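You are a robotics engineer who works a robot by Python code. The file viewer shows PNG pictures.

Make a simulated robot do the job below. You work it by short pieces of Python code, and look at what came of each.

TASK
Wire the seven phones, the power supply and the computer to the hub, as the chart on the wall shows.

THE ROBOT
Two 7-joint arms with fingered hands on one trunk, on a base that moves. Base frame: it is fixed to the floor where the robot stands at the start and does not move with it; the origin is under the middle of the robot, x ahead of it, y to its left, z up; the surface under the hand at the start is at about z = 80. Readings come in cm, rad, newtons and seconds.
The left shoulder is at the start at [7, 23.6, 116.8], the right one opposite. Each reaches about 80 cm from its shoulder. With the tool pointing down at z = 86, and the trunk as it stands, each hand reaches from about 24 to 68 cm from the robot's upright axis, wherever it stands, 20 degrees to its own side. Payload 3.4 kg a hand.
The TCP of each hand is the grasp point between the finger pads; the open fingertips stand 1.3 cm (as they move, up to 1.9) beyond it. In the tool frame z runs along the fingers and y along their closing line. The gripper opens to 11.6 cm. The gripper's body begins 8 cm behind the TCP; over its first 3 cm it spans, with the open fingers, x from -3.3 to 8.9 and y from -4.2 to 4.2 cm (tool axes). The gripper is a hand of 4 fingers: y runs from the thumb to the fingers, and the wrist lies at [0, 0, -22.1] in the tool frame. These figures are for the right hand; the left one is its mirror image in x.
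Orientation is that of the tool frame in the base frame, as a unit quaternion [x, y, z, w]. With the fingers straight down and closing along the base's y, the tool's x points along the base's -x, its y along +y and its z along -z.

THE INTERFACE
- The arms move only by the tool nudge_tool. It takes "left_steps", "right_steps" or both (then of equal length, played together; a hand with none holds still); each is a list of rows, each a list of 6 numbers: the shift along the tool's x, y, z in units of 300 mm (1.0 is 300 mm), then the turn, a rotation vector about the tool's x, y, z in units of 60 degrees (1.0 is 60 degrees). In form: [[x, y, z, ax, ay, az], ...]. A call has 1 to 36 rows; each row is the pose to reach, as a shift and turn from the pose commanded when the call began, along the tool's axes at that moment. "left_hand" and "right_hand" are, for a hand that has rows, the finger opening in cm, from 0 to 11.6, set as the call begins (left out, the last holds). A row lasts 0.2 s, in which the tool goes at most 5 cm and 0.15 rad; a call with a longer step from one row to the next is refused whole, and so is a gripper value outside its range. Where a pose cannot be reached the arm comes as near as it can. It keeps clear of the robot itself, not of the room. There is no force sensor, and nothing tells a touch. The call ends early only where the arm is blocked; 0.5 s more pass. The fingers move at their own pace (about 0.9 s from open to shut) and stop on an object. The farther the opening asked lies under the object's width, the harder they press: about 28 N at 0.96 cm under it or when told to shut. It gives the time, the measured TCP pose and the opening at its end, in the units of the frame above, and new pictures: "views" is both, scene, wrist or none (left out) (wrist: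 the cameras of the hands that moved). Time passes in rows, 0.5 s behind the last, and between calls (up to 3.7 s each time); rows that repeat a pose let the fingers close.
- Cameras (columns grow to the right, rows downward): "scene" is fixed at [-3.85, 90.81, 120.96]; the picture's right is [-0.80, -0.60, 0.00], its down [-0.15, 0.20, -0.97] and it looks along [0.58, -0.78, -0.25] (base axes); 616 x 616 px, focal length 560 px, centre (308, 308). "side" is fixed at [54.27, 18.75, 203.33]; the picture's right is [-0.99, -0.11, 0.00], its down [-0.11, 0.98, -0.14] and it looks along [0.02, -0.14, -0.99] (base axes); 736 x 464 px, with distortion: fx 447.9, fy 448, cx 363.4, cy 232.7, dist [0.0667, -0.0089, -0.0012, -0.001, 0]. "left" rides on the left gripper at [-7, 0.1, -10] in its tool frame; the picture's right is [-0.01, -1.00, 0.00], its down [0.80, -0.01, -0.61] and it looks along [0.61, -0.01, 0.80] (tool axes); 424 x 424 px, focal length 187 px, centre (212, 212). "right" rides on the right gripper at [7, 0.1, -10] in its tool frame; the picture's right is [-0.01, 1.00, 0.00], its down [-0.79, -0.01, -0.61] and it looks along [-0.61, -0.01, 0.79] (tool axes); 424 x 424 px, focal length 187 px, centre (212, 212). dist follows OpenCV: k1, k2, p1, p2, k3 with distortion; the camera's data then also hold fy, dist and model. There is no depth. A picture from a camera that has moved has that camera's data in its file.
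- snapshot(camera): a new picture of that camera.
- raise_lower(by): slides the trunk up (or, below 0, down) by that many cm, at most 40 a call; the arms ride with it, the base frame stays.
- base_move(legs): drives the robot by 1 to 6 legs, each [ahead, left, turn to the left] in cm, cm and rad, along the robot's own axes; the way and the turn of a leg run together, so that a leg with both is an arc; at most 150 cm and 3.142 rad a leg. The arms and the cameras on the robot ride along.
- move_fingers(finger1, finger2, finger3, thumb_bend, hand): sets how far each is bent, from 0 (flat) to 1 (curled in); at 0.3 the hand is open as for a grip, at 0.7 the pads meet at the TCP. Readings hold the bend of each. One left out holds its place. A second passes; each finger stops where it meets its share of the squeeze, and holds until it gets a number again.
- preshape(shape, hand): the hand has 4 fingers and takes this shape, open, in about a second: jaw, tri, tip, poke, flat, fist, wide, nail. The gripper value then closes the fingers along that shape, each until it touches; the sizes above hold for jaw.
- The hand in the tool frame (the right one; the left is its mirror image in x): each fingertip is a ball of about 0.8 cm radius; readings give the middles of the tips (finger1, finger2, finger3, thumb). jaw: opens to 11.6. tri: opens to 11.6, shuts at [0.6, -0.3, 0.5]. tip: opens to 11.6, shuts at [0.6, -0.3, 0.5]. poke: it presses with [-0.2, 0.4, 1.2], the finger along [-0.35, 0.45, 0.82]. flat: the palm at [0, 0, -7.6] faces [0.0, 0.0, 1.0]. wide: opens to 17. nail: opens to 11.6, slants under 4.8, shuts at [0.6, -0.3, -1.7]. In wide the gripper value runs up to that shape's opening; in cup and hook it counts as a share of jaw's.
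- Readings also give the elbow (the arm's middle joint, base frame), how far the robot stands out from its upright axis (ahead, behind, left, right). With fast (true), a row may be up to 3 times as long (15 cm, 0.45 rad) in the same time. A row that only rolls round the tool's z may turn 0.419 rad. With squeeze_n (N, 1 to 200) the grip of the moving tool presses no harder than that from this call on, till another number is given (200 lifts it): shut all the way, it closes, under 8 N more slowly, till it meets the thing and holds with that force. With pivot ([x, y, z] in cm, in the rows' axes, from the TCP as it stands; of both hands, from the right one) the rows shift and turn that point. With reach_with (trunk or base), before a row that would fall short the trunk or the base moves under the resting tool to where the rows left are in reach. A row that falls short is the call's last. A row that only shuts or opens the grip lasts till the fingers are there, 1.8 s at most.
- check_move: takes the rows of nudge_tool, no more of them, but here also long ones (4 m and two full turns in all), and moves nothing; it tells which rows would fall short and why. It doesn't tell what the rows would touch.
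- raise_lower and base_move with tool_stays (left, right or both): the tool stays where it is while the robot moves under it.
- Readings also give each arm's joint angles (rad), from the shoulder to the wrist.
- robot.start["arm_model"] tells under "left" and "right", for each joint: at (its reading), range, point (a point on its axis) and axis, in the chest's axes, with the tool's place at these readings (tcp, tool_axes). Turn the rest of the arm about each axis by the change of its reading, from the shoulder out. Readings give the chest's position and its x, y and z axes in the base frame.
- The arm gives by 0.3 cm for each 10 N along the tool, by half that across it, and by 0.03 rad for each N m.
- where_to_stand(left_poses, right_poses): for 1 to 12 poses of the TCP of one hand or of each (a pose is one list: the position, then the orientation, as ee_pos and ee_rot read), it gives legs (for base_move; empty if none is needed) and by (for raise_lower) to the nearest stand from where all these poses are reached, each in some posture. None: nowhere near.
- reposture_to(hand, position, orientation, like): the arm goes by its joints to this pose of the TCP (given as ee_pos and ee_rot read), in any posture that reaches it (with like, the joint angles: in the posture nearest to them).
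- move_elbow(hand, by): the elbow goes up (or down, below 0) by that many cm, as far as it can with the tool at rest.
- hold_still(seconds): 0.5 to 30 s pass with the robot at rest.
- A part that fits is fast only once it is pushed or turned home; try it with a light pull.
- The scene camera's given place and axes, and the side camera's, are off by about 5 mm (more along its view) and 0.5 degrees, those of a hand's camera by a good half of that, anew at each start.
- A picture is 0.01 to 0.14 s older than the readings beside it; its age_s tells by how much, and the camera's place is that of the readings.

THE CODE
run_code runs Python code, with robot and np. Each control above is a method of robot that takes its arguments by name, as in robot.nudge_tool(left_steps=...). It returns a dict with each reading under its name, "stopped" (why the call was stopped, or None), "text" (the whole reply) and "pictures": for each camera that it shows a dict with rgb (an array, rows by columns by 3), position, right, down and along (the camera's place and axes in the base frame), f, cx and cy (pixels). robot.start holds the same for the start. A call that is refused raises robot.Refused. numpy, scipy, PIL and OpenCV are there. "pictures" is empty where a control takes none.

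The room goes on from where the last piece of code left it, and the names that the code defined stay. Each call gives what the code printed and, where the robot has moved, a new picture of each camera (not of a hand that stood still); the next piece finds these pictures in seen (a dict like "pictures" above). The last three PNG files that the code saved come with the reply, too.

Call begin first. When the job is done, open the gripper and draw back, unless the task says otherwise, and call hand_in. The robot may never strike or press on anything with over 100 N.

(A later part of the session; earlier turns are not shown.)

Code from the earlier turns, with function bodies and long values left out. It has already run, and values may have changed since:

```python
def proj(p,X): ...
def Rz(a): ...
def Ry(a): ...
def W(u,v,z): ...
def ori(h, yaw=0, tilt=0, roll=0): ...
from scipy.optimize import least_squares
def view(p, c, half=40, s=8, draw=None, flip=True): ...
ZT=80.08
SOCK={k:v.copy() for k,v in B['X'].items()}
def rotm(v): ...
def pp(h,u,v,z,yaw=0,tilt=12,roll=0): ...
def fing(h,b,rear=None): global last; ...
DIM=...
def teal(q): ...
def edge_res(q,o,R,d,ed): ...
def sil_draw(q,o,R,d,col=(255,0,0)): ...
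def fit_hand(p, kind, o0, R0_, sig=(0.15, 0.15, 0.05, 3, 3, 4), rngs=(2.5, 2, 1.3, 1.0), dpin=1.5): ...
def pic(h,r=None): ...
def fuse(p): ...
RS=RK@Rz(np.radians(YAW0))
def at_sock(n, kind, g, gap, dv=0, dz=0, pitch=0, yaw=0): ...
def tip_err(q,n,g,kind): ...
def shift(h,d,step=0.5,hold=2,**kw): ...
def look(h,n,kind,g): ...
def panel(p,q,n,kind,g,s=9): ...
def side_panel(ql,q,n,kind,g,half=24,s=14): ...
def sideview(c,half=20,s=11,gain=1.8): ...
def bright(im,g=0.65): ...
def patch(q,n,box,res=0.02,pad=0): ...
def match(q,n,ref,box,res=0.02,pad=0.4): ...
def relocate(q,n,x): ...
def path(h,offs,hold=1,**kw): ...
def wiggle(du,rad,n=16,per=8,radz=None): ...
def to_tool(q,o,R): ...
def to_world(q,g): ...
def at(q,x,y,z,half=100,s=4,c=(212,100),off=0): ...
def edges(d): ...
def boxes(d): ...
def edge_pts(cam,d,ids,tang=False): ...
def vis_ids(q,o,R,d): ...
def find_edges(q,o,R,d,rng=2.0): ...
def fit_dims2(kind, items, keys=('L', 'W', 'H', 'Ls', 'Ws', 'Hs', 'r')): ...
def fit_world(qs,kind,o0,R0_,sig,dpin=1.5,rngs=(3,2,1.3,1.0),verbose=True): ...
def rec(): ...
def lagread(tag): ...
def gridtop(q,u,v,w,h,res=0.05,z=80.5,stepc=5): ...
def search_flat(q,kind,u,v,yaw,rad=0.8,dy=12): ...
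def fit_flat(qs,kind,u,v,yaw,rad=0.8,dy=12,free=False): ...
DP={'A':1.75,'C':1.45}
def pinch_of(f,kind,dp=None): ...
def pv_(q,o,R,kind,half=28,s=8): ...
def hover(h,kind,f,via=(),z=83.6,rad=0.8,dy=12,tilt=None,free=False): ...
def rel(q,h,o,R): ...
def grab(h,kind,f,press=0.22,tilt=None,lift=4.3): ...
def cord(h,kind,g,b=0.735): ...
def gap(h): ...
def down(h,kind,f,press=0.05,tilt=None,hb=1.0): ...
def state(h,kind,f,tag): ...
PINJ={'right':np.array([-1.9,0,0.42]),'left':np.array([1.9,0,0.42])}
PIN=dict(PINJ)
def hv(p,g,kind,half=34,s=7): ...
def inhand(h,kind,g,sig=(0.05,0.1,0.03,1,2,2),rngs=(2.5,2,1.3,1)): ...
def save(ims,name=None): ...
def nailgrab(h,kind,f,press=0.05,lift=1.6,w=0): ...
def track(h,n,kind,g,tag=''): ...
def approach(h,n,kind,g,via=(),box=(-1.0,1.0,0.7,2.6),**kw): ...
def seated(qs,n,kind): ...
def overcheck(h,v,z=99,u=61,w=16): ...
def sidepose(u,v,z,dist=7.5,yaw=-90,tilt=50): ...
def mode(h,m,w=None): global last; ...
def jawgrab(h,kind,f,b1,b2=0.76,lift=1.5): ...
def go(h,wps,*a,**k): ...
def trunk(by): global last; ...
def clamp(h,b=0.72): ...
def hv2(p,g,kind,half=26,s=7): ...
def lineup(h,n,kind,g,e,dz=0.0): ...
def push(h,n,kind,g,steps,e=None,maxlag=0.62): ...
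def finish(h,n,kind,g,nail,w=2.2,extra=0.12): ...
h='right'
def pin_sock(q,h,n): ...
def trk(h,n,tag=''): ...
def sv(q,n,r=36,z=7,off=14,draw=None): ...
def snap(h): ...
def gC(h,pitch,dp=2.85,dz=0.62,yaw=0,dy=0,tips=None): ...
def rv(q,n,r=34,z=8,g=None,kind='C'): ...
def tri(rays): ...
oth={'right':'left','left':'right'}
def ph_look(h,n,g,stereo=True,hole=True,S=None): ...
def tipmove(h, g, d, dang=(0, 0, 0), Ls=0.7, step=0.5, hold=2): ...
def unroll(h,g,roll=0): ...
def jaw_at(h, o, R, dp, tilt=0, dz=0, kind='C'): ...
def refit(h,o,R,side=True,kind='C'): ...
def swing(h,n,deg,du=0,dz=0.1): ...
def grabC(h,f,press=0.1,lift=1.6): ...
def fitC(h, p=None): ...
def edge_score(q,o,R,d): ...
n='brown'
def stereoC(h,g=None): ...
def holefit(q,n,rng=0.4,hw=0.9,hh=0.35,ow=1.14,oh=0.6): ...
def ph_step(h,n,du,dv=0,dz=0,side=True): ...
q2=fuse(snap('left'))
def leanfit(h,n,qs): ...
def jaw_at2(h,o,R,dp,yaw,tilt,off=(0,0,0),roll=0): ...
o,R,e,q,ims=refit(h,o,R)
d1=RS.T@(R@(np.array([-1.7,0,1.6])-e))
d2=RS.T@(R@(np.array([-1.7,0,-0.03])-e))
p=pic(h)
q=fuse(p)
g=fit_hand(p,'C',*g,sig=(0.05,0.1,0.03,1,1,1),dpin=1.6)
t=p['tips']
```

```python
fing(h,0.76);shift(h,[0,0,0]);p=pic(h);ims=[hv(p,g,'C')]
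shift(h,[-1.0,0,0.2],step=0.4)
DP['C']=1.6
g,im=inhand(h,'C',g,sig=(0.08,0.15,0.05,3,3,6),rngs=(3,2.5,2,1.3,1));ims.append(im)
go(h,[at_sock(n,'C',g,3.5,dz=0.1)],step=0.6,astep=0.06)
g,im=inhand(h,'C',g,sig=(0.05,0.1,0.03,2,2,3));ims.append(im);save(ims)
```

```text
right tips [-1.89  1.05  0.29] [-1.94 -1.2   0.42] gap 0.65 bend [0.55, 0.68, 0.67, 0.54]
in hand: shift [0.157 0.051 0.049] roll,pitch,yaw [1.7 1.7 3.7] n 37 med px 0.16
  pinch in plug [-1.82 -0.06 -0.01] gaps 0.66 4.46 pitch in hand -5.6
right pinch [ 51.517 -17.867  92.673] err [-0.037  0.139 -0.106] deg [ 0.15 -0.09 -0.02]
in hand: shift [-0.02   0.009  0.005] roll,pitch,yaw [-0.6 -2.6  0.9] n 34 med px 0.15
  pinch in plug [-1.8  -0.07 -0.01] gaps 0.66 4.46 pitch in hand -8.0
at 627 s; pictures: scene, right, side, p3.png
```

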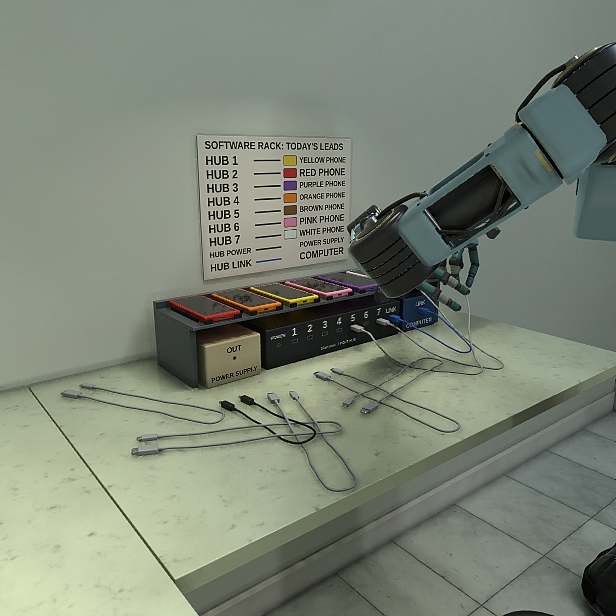

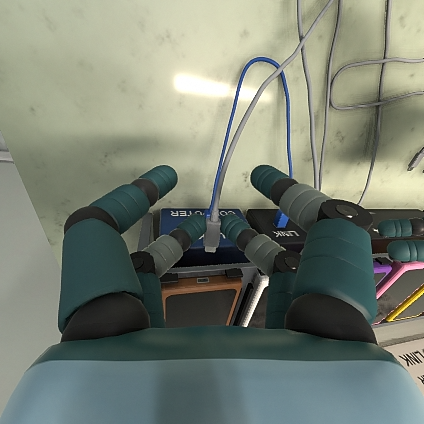

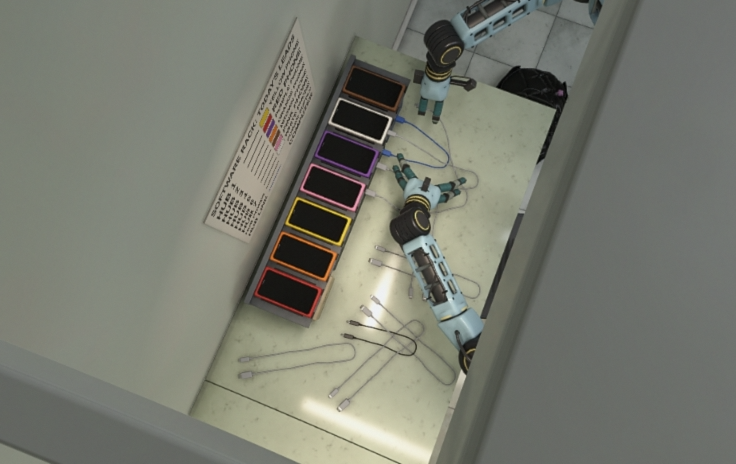

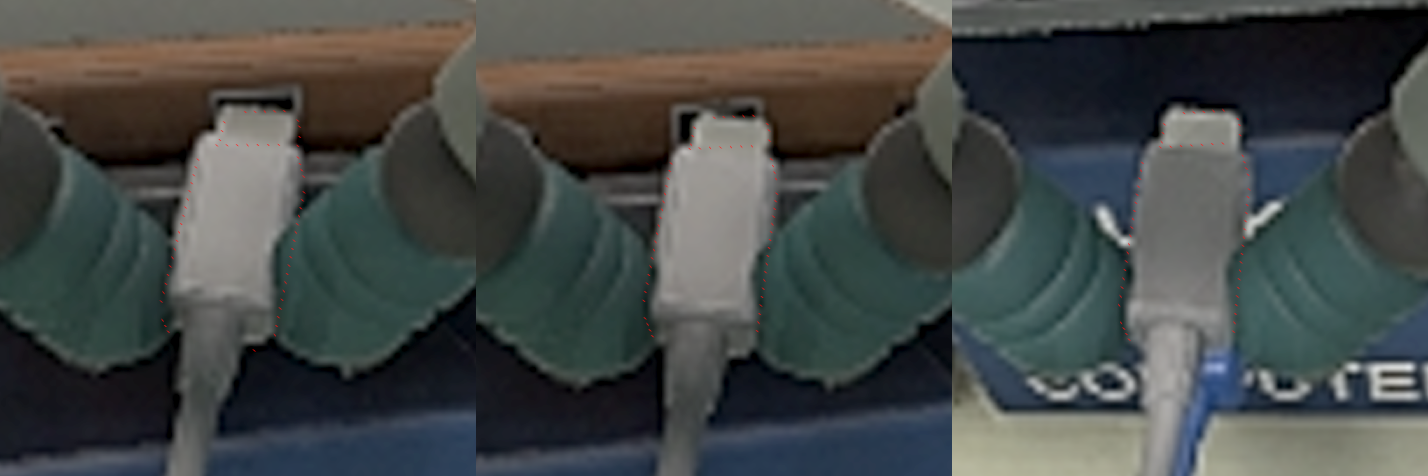

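```python
shift(h,[0,0,0],w=0,squeeze_n=200,hold=6)
def stereo(h,g,kind='C',sig=(0.08,0.1,0.05,3,3,3)):
    p=pic(h);q=fuse(p);q2=fuse(snap(oth[h]));d=DIM[kind]
    g=fit_hand(p,kind,*g,sig=(0.05,0.1,0.02,2,2,3),dpin=DP[kind])
    o,R=fit_world([q,q2],kind,*to_world(q,g),sig,dpin=DP[kind],rngs=(1.5,1.2,1));g=to_tool(q,o,R);t=p['tips'];pin=(t[1]+t[2])/2;Rr=RS.T@R
    print('  pinch in plug',(g[1].T@(pin-g[0])).round(2),'gaps',round(t[1,1]-t[2,1]-1.6,2),round(t[0,1]-t[3,1]-1.6,2),'roll,pitch,yaw',np.degrees([np.arcsin(Rr[2,1]),np.arcsin(Rr[2,0]),np.arcsin(Rr[1,0])]).round(1))
    return g,[bright(view(q,proj(q,o-R[:,0]*0.8)[0],26,10,sil_draw(q,o,R,d)),.8),bright(view(q2,proj(q2,o-R[:,0])[0],26,10,sil_draw(q2,o,R,d)),.8)]
g,ims=stereo(h,g);save(ims)
```

```text
in hand: shift [0.042 0.002 0.005] roll,pitch,yaw [-0.2 -1.1  0.6] n 7 med px 0.1
fit: shift [-0.006  0.01  -0.016] roll,pitch,yaw [-2.  -1.3 -0.1] n [7, 4] med px 0.1
  pinch in plug [-1.76 -0.09  0.26] gaps -0.65 -0.76 roll,pitch,yaw [-2.8  5.   1.4]
at 630 s; pictures: scene, right, side, p4.png
```

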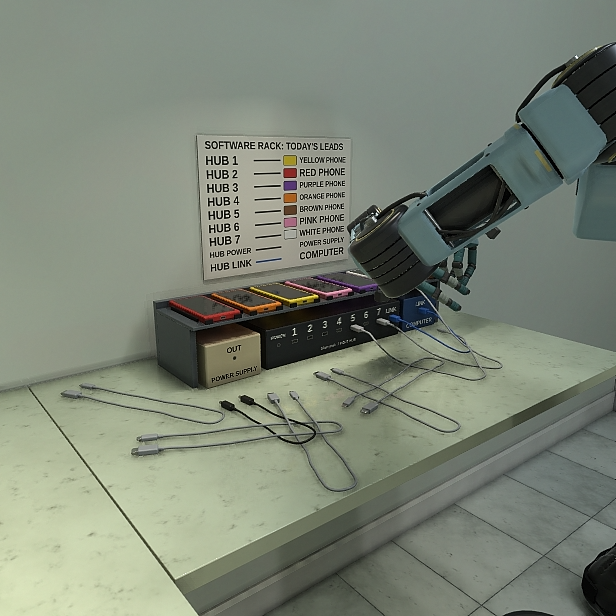

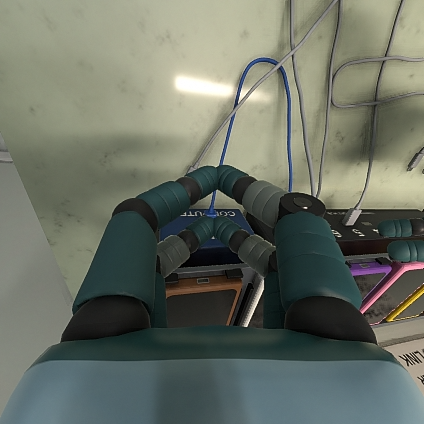

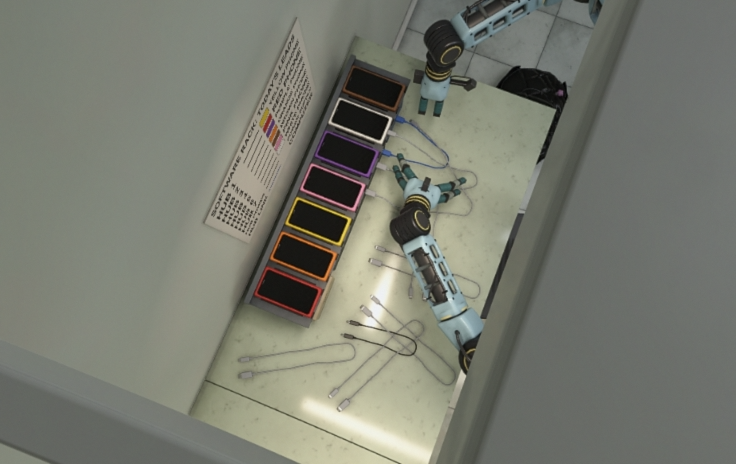

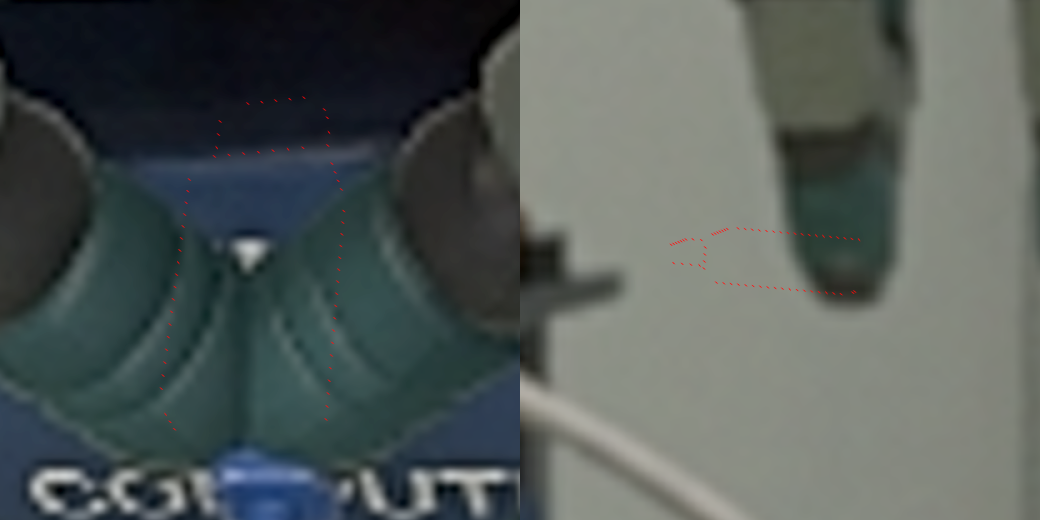

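```python
go('left',[pp('left',45,14,100,-90,40)],step=2.5,astep=0.12)
shift(h,[0,0,0],w=5,hold=4)
go(h,[pp(h,49,-19,94,-20,0)],step=1.5);q=fuse(pic(h));save([gridtop(q,45,-16,22,22,0.03,ZT+0.3,2)])
```

```text
left pinch [44.857 13.772 99.917] err [-0.144 -0.232 -0.09 ] deg [-0.23  0.01  0.02]
right pinch [ 48.971 -19.091  93.926] err [-0.028 -0.09  -0.07 ] deg [ 0.    0.11 -0.04]
at 636 s; pictures: scene, right, left, side, p5.png
```

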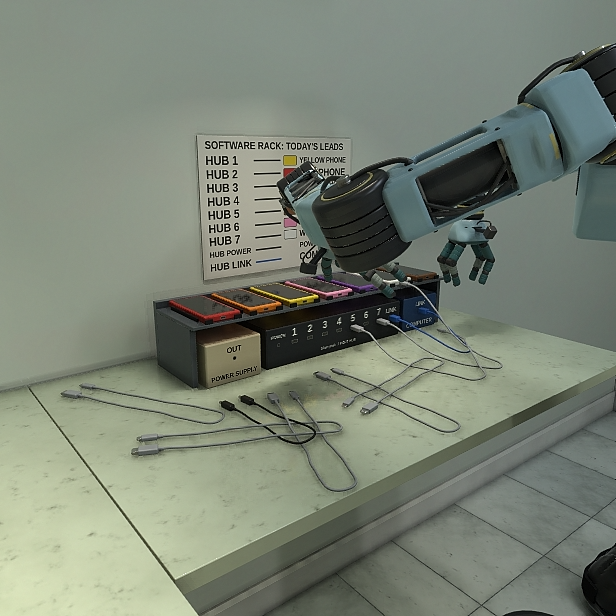

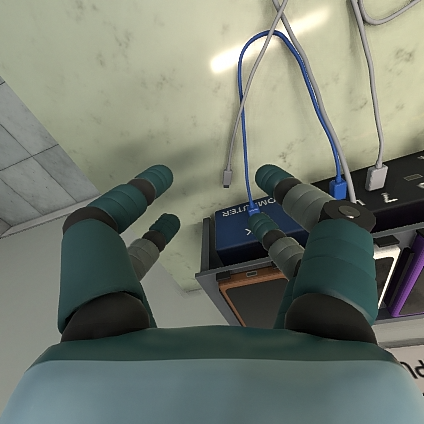

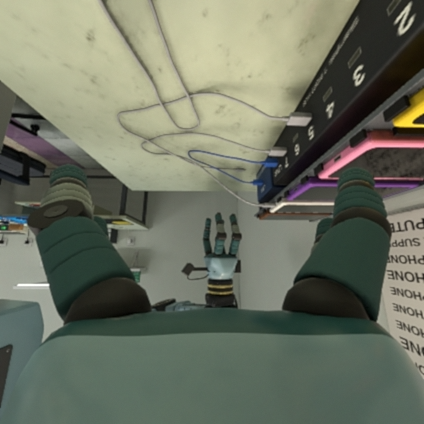

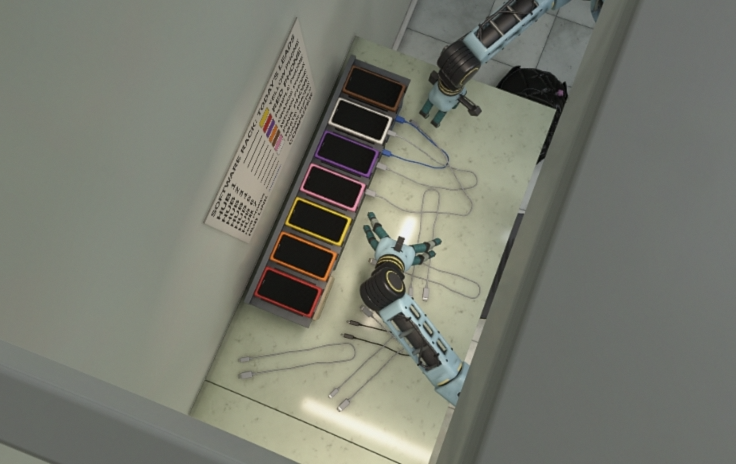

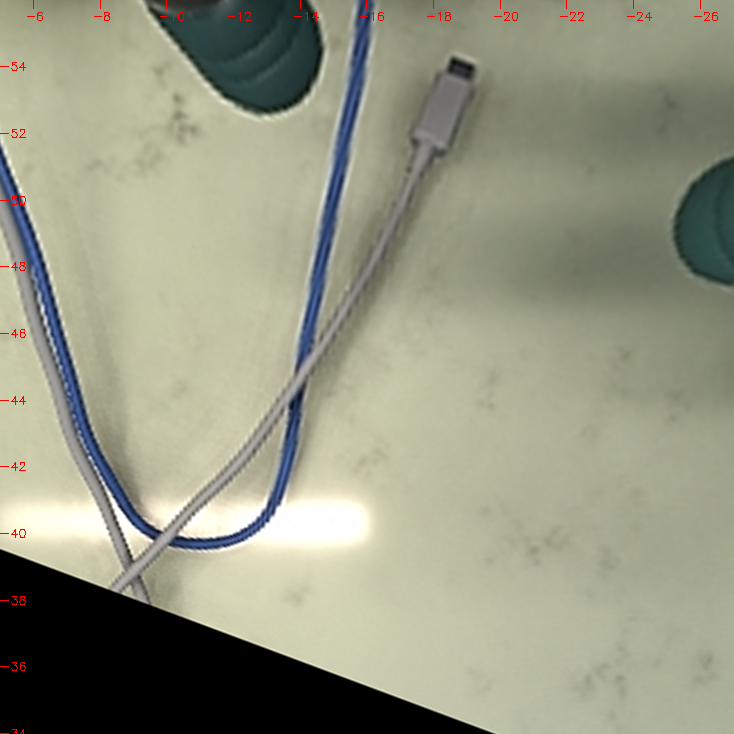

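```python
go('left',[pp('left',45,22,104,-80,30)],step=2.5,astep=0.12)
DP['C']=2.85;mode(h,'nail',1.4)
f=np.array([53.6,-18.7,-22.])
go(h,[pp(h,*pinch_of(f,'C'),86,-22,0)],step=1.5)
q=fuse(pic(h));f2,(o,R)=fit_flat([q],'C',*f,rad=0.5,dy=8);print(f2);save([pv_(q,o,R,'C',50,6)])
```

```text
left pinch [ 44.921  21.974 104.128] err [-0.075 -0.026  0.126] deg [-0.04 -0.03 -0.1 ]
right pinch [ 51.027 -17.66   85.894] err [ 0.059 -0.038 -0.1  ] deg [-0.1   0.24  0.26]
[ 53.603 -18.675 -22.274]
at 643 s; pictures: scene, right, left, side, p6.png
```

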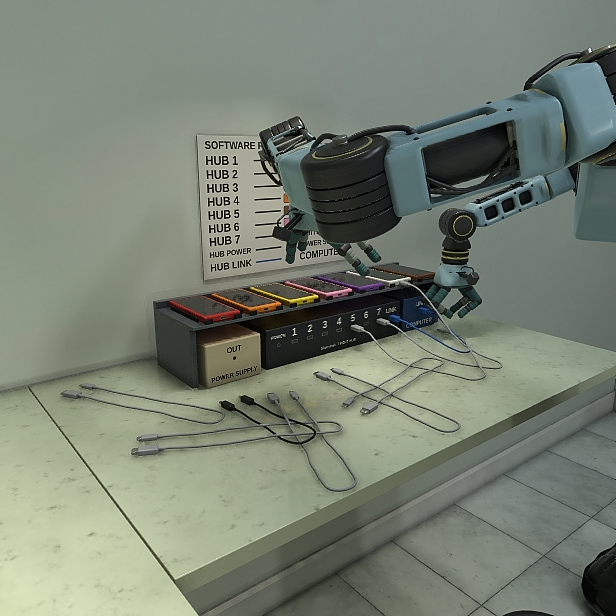

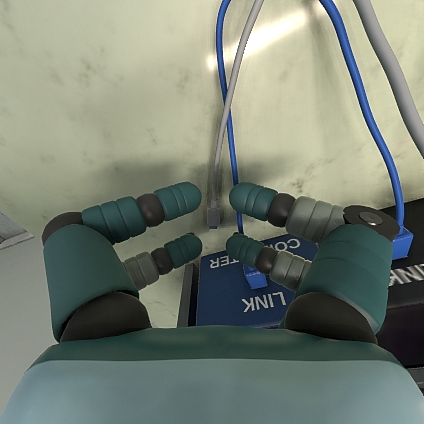

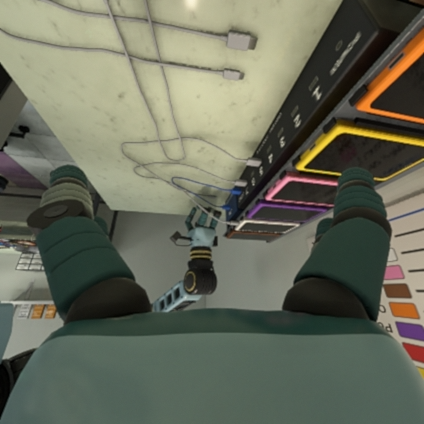

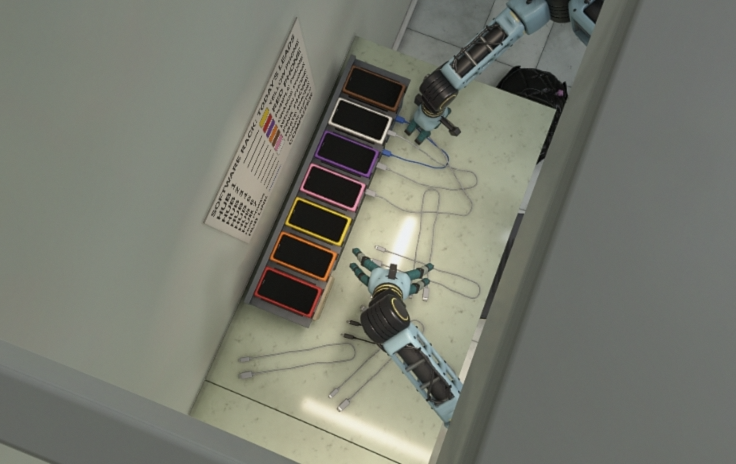

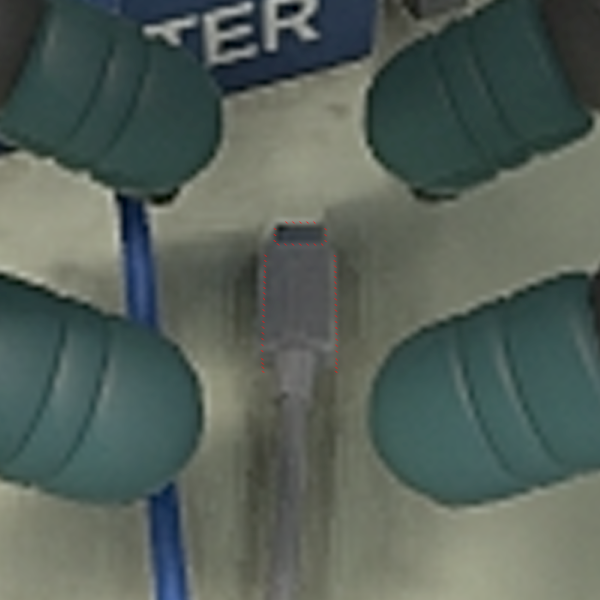

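```python
u0,v0=pinch_of(f2,'C');a=np.radians(-22);lf=np.array([-np.sin(a),np.cos(a)])
go(h,[pp(h,*(np.array([u0,v0])-1.3*lf),85.5,-20,0),pp(h,*(np.array([u0,v0])-1.3*lf),81.9,-20,0),pp(h,u0,v0,81.8,-20,0)],step=0.6,blend=0)
q=fuse(pic(h));f3,(o,R)=fit_flat([q],'C',*f2,rad=0.3,dy=4);print(f3);save([pv_(q,o,R,'C',60,5)])
```

```text
right pinch [ 50.994 -17.655  81.826] err [ 0.025 -0.059  0.03 ] deg [ 0.    0.11 -0.04]
[ 53.74  -18.721 -27.71 ]
at 646 s; pictures: scene, right, side, p0.png
```

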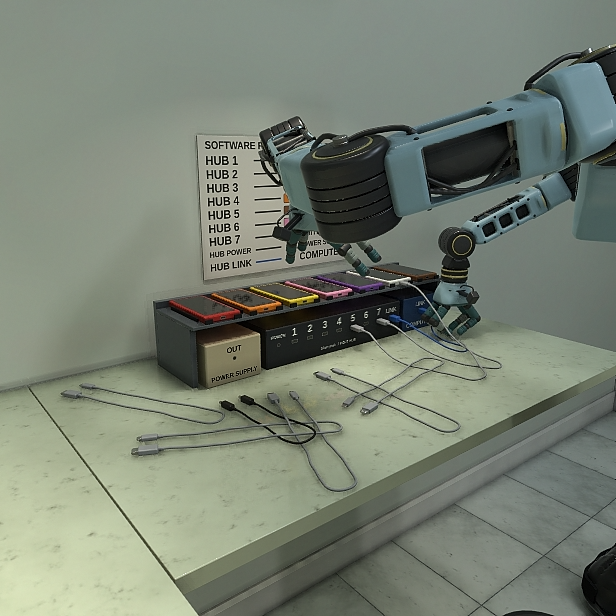

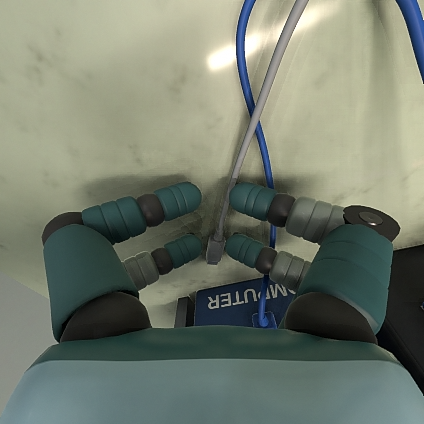

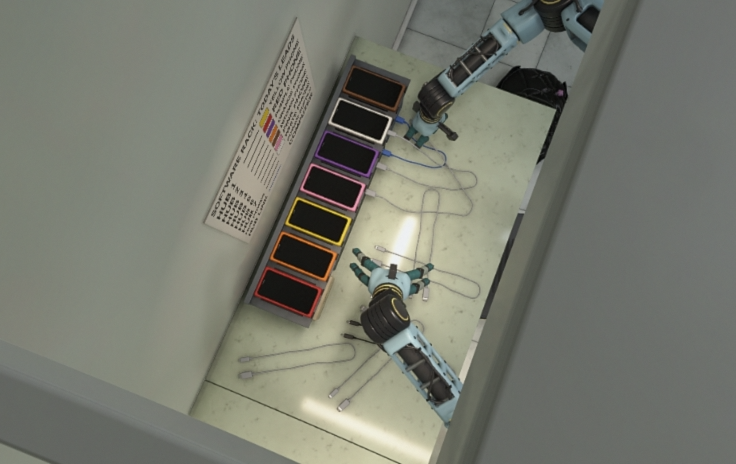

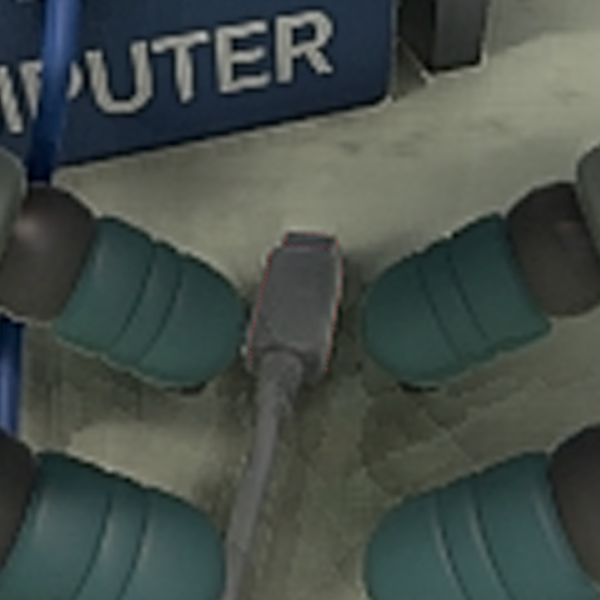

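```python
g,ims=grabC(h,f3);save(ims)
```

```text
pinch in plug frame [-2.67 -0.09  1.29] yaw -29.0
down [-3.06  0.08  0.31] read-cmd z -0.06
shut gaps -0.4 -0.26
in hand: shift [-0.03  -0.15   0.002] roll,pitch,yaw [-0.2 -0.4  3.9] n 33 med px 0.19
  start (9, -6, 0.25) pinch in plug [-2.79 -0.1   0.64] gaps -0.49 -0.26 pitch up 9.3
at 651 s; pictures: scene, right, side, p1.png
```

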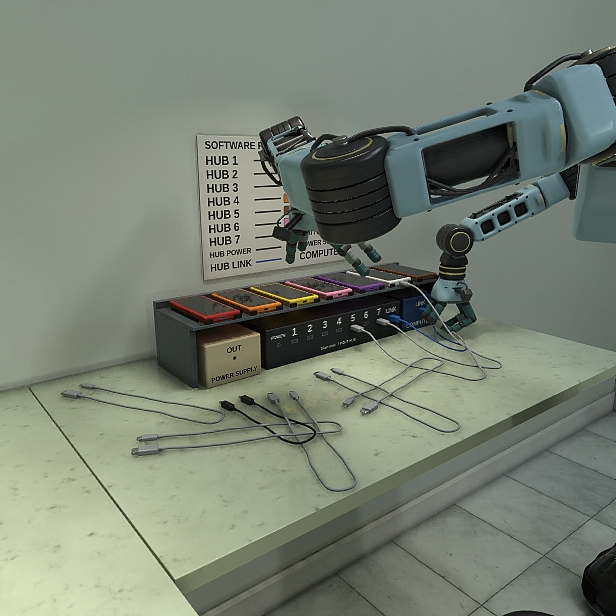

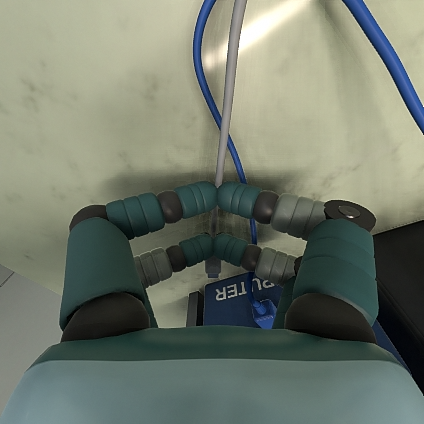

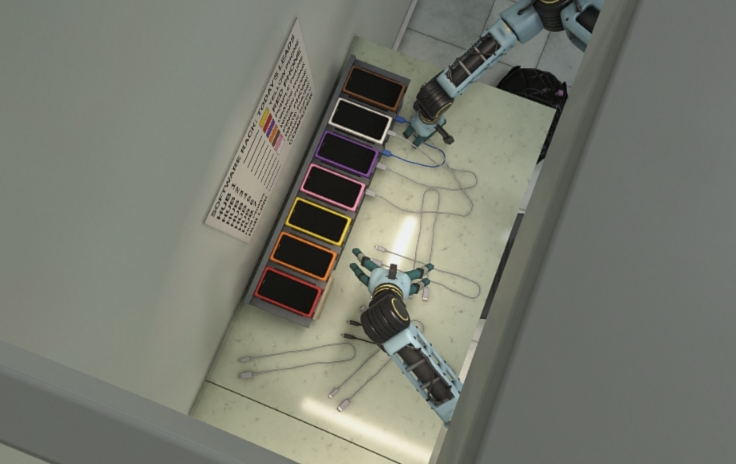

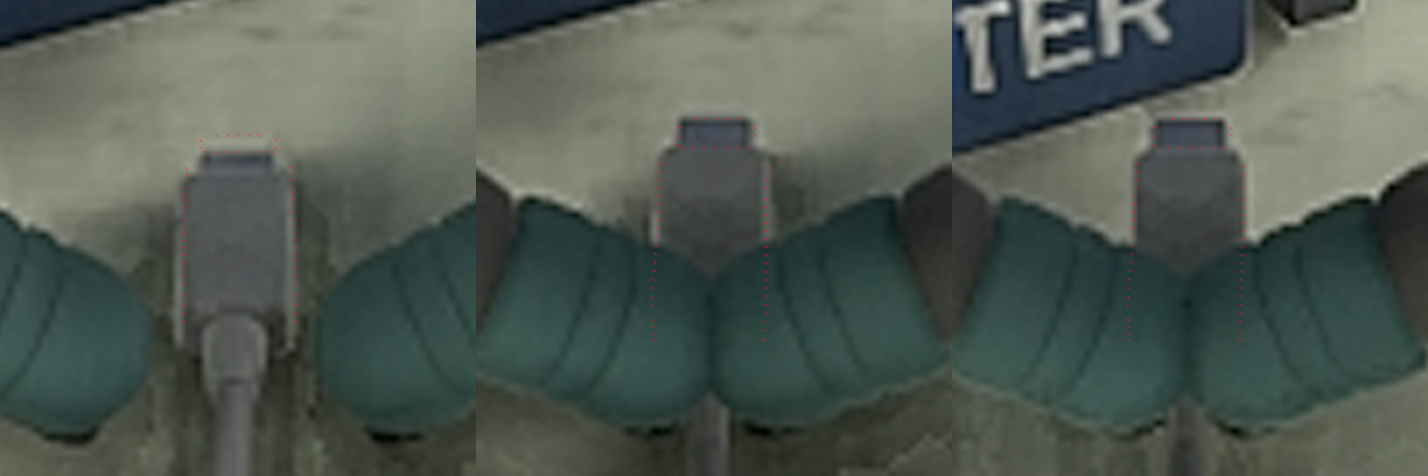

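```python
go(h,[pp(h,50.5,-18.3,86,-25,0),pp(h,50,-18.5,95.5,-12,-5),pp(h,55.5,-19.5,96,-5,-8)],step=0.9,astep=0.06)
go(h,[pp(h,50.5,-18.2,95.5,0,-9),at_sock(n,'C',g,4.0,dz=0.1)],step=0.9,astep=0.06)
go('left',[pp('left',45,14,100,-90,40),sidepose(44,-18,95,16)],step=2.5,astep=0.12)
g,ims=stereoC(h);save(ims)
```

```text
right pinch [ 55.526 -19.669  96.02 ] err [ 0.034 -0.164  0.009] deg [ 0.08 -0.3  -0.07]
right pinch [ 50.045 -18.179  93.436] err [-0.077 -0.116 -0.03 ] deg [ 0.03 -0.14 -0.09]
left pinch [43.998 -3.697 95.177] err [-0.002 -0.147  0.   ] deg [ 0.32  0.22 -0.18]
fit: shift [ 0.071  0.091 -0.012] roll,pitch,yaw [ 0.  -0.5 -1.8] n [23, 57] med px 0.24
  start (6, -3, 0.12, 3.0) pinch in plug [-2.98 -0.22  0.67] gap -0.49 pitch up in hand 6.5
at 662 s; pictures: scene, right, left, side, p2.png
```

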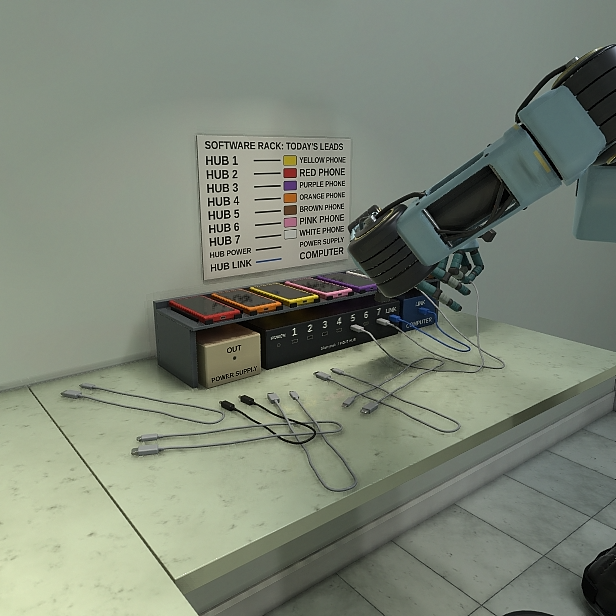

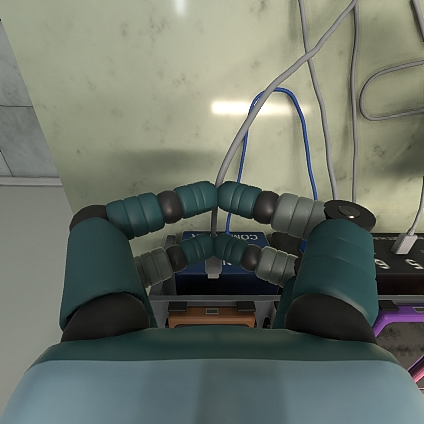

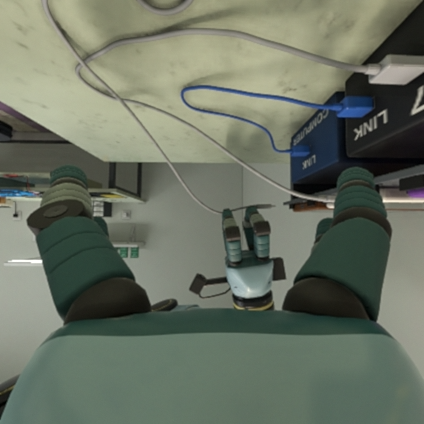

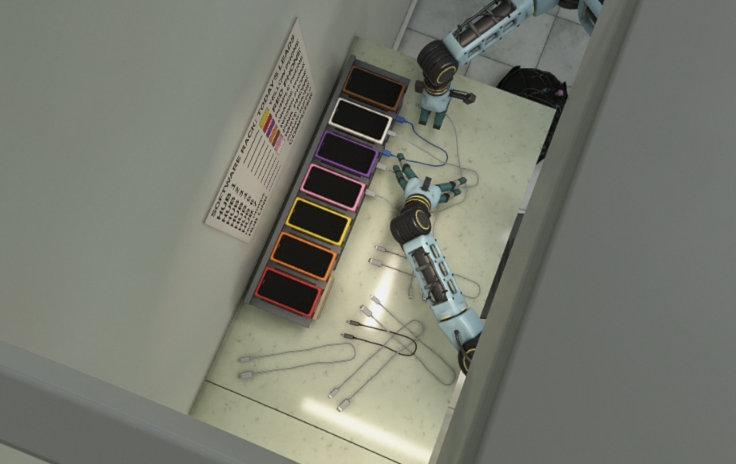

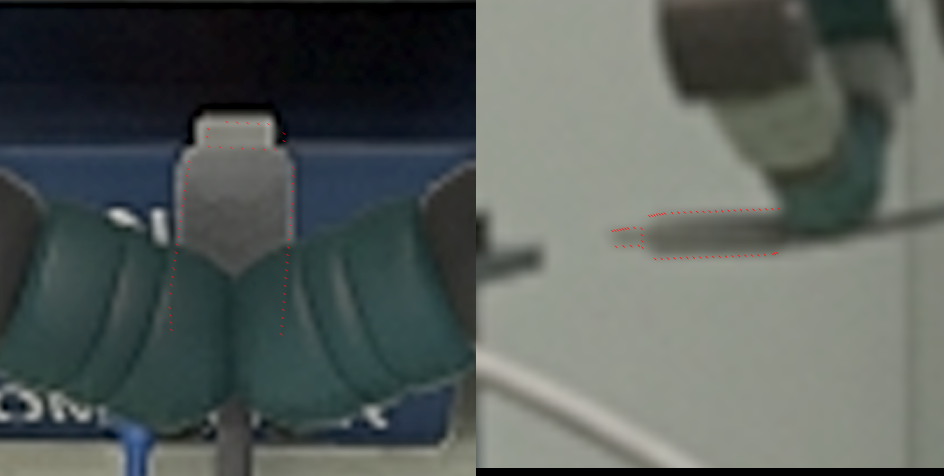

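```python
def fit_w(qs,ws,kind,o0,R0_,sig,dpin=1.5,rngs=(3,2,1.3,1.0)):
    d=DIM[kind];x=np.zeros(6);sg=np.array(sig,float);pv=np.array([-dpin,0,0])
    def un(x):
        R=R0_@rotm(np.radians(x[3:]));return o0+R0_@(x[:3]+pv)-R@pv,R
    for rng in rngs:
        eds=[find_edges(q,*un(x),d,rng if i==0 else min(rng,1.5)) for i,q in enumerate(qs)]
        s=least_squares(lambda x:np.concatenate([edge_res(q,*un(x),d,ed)/w for q,ed,w in zip(qs,eds,ws)]+[x/sg]),x,loss='soft_l1',x_scale=sg);x=s.x
    return un(x)
def refC(h,g):
    p=pic(h);q=fuse(p);q2=fuse(snap(oth[h]));d=DIM['C']
    o,R=fit_w([q,q2],(0.35,1.2),'C',*to_world(q,g),(0.1,0.1,0.04,0.05,3,3),dpin=2.85,rngs=(3,2.5,2,1.3,1));g=to_tool(q,o,R);t=p['tips'];pin=(t[1]+t[2])/2;Rr=RS.T@R
    print('  pinch in plug',(g[1].T@(pin-g[0])).round(2),'gaps',round(t[1,1]-t[2,1]-1.6,2),round(t[0,1]-t[3,1]-1.6,2),'roll,pitch,yaw',np.degrees([np.arcsin(Rr[2,1]),np.arcsin(Rr[2,0]),np.arcsin(Rr[1,0])]).round(1))
    return g,[bright(view(q,proj(q,o-R[:,0]*0.3)[0],22,10,sil_draw(q,o,R,d)),.8),bright(view(q2,proj(q2,o-R[:,0]*0.5)[0],22,10,sil_draw(q2,o,R,d)),.8)]
g,ims=refC(h,g)
go(h,[at_sock(n,'C',g,0.9,dz=0.08,pitch=0)],step=0.6,astep=0.05)
def ph_err(h,n,g):
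    p=pic(h);q=fuse(p);x,s=holefit(q,n);S=W(*SOCK[n])+RS@np.array([0,*x]);o,R=to_world(q,g);e=RS.T@(o+R[:,0]*0.7-S)
    print(' tip vs hole (mono, fixed g)',e.round(2),'score',round(s,2),'hole',x.round(2));return e
e=ph_err(h,n,g);g2,ims2=refC(h,g);ph_err(h,n,g2);save(ims+ims2)
```

```text
pinch in plug [-2.95 -0.3   0.72] gaps -0.49 -0.26 roll,pitch,yaw [ 0.7 -0.8 -2.5]
right pinch [ 52.93  -18.319  93.518] err [-0.139 -0.052  0.012] deg [0.01 0.15 0.07]
 tip vs hole (mono, fixed g) [-1.    0.03 -0.05] score 0.76 hole [-0.06  0.12]
  pinch in plug [-2.8  -0.22  0.71] gaps -0.49 -0.26 roll,pitch,yaw [-0.   1.9  1.3]
 tip vs hole (mono, fixed g) [-1.13  0.03  0.08] score 0.76 hole [-0.06  0.12]
at 664 s; pictures: scene, right, side, p3.png
```

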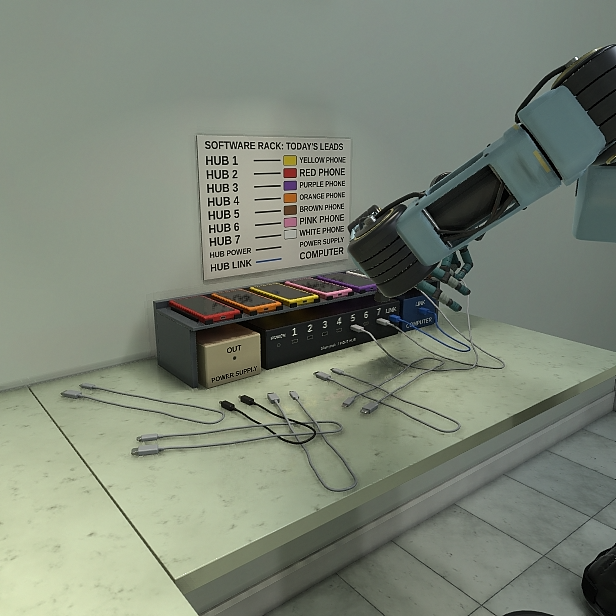

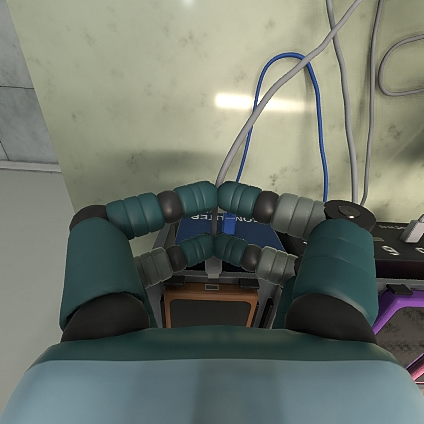

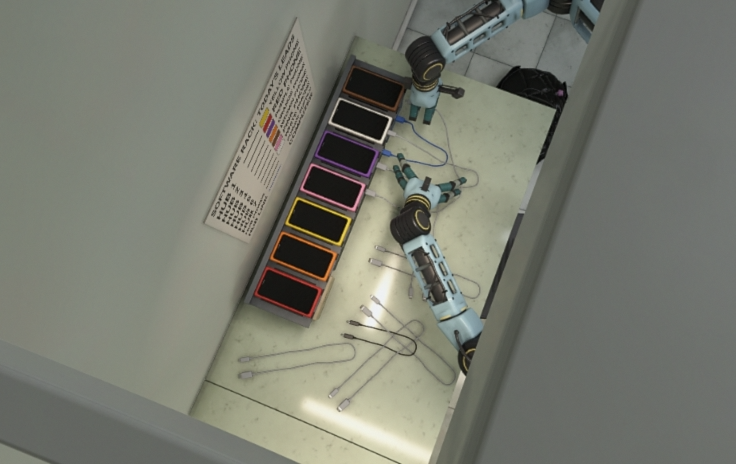

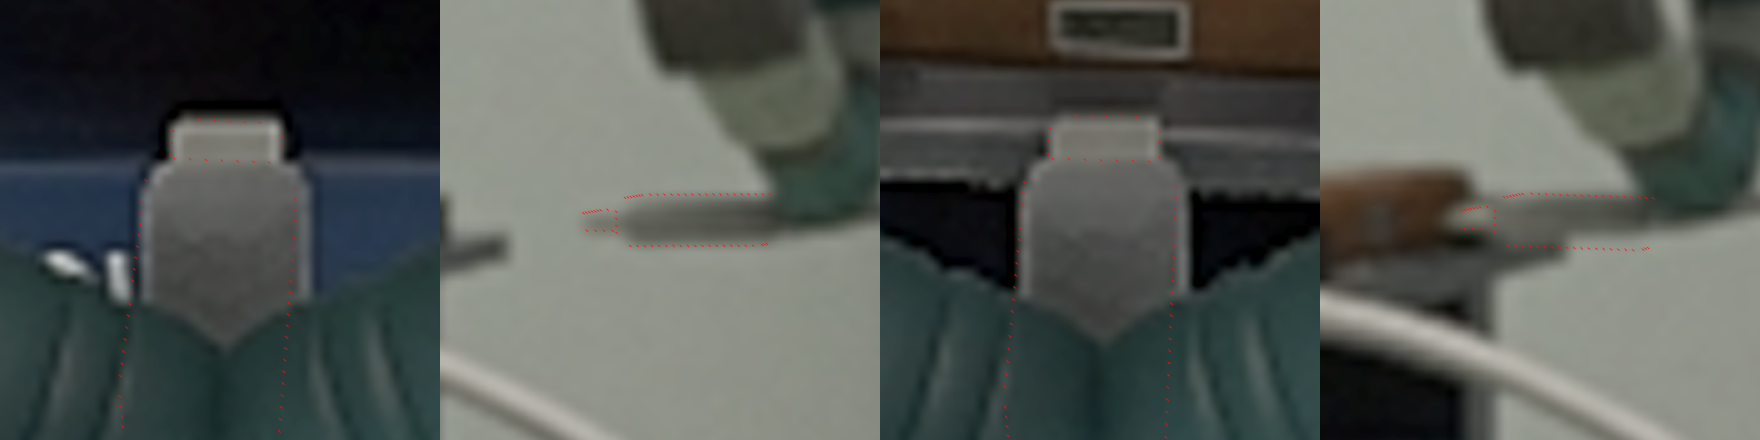

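```python
tipmove(h,g,[0.4,-0.02,0.0],(0,1,-2.5))
e=ph_err(h,n,g)
ims=[ph_step(h,n,-0.25-e[0],-e[1],0)];e=ph_err(h,n,g);save(ims)
```

```text
tip vs hole (mono, fixed g) [-0.52  0.05 -0.07] score 0.49 hole [-0.02  0.19]
pinch [-4.01 -0.16  0.74] cmd [-3.9  -0.14  0.69] lag [ 0.11  0.02 -0.06] gap -0.49
 tip vs hole (mono, fixed g) [-0.38 -0.02  0.01] score 0.24 hole [-0.08  0.12]
at 665 s; pictures: scene, right, side, p4.png
```

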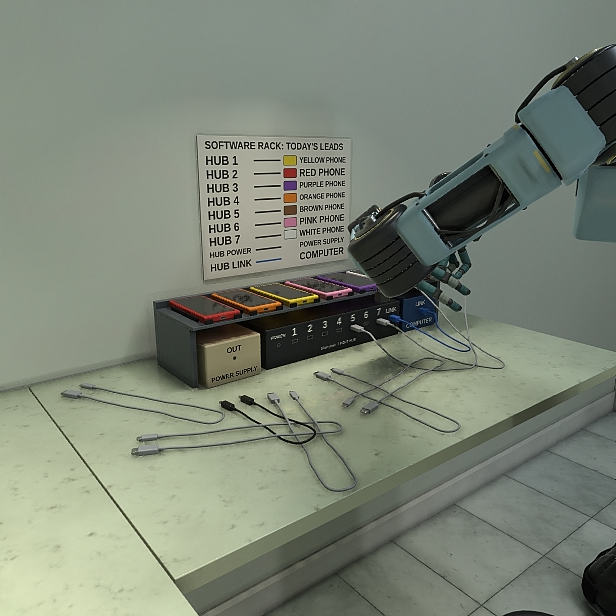

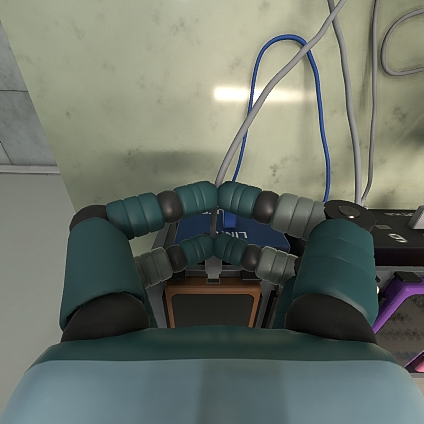

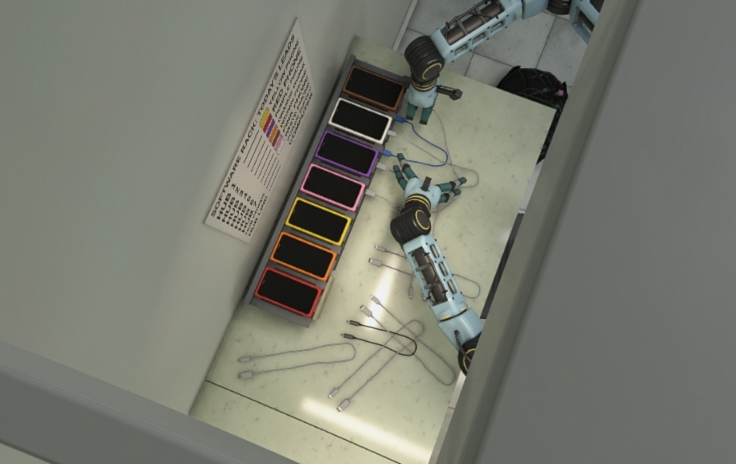

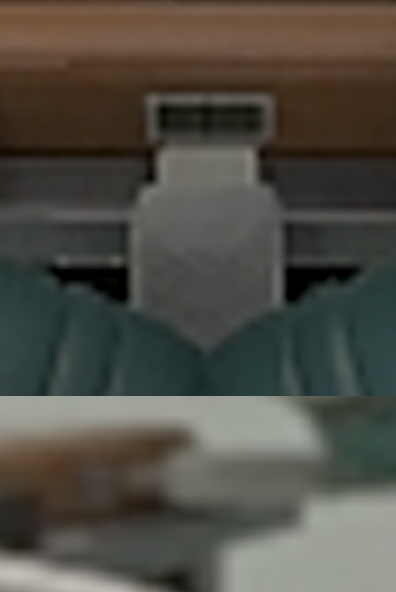

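```python
ims=[ph_step(h,n,du,dv,dz) for du,dv,dz in ((0.25,-0.02,0.02),(0.17,0,0),(0.15,0,0))];save(ims)
```

```text
pinch [-3.61 -0.24  0.72] cmd [-3.65 -0.16  0.71] lag [-0.05  0.07 -0.01] gap -0.49
pinch [-3.43 -0.2   0.73] cmd [-3.48 -0.16  0.71] lag [-0.05  0.04 -0.02] gap -0.49
pinch [-3.34 -0.18  0.74] cmd [-3.33 -0.16  0.71] lag [ 0.01  0.02 -0.04] gap -0.49
at 667 s; pictures: scene, right, side, p5.png
```

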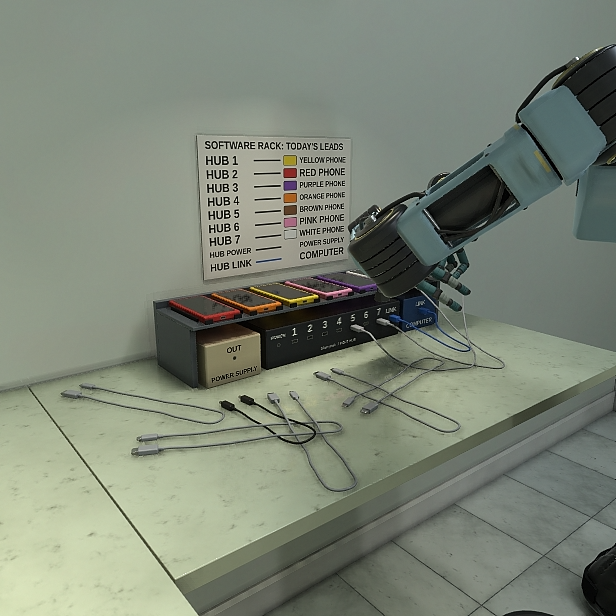

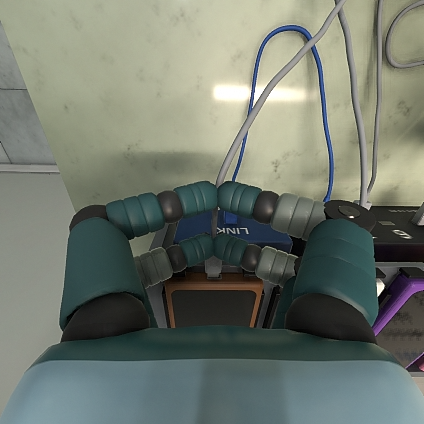

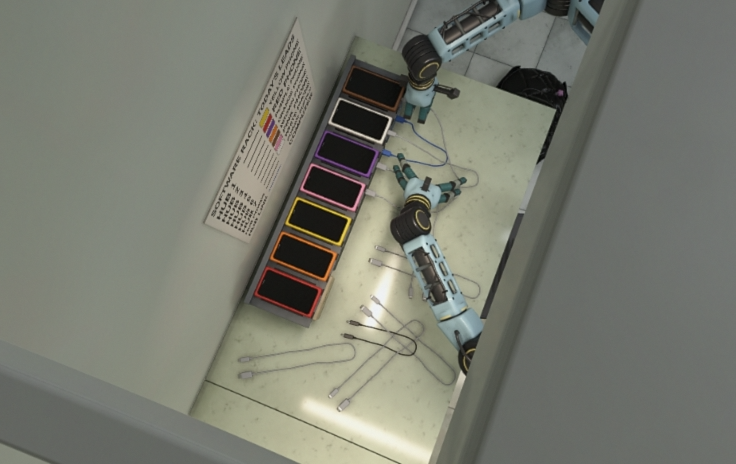

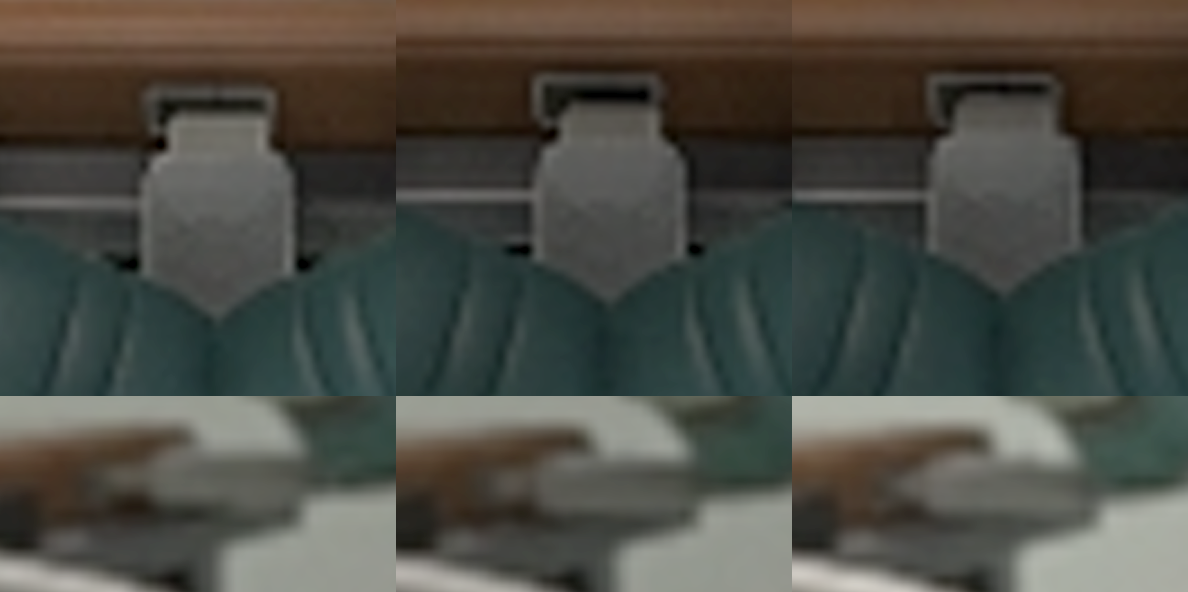

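```python
ims=[ph_step(h,n,du,dv,dz) for du,dv,dz in ((-0.15,0.1,0.03),(0.2,0.03,0),(0.12,0,0))];save(ims)
```

```text
pinch [-3.52 -0.11  0.78] cmd [-3.48 -0.06  0.74] lag [ 0.04  0.05 -0.04] gap -0.49
pinch [-3.33 -0.02  0.7 ] cmd [-3.28 -0.03  0.74] lag [ 0.05 -0.01  0.03] gap -0.49
pinch [-3.16 -0.11  0.8 ] cmd [-3.16 -0.03  0.74] lag [ 0.    0.07 -0.07] gap -0.49
at 669 s; pictures: scene, side, p6.png
```

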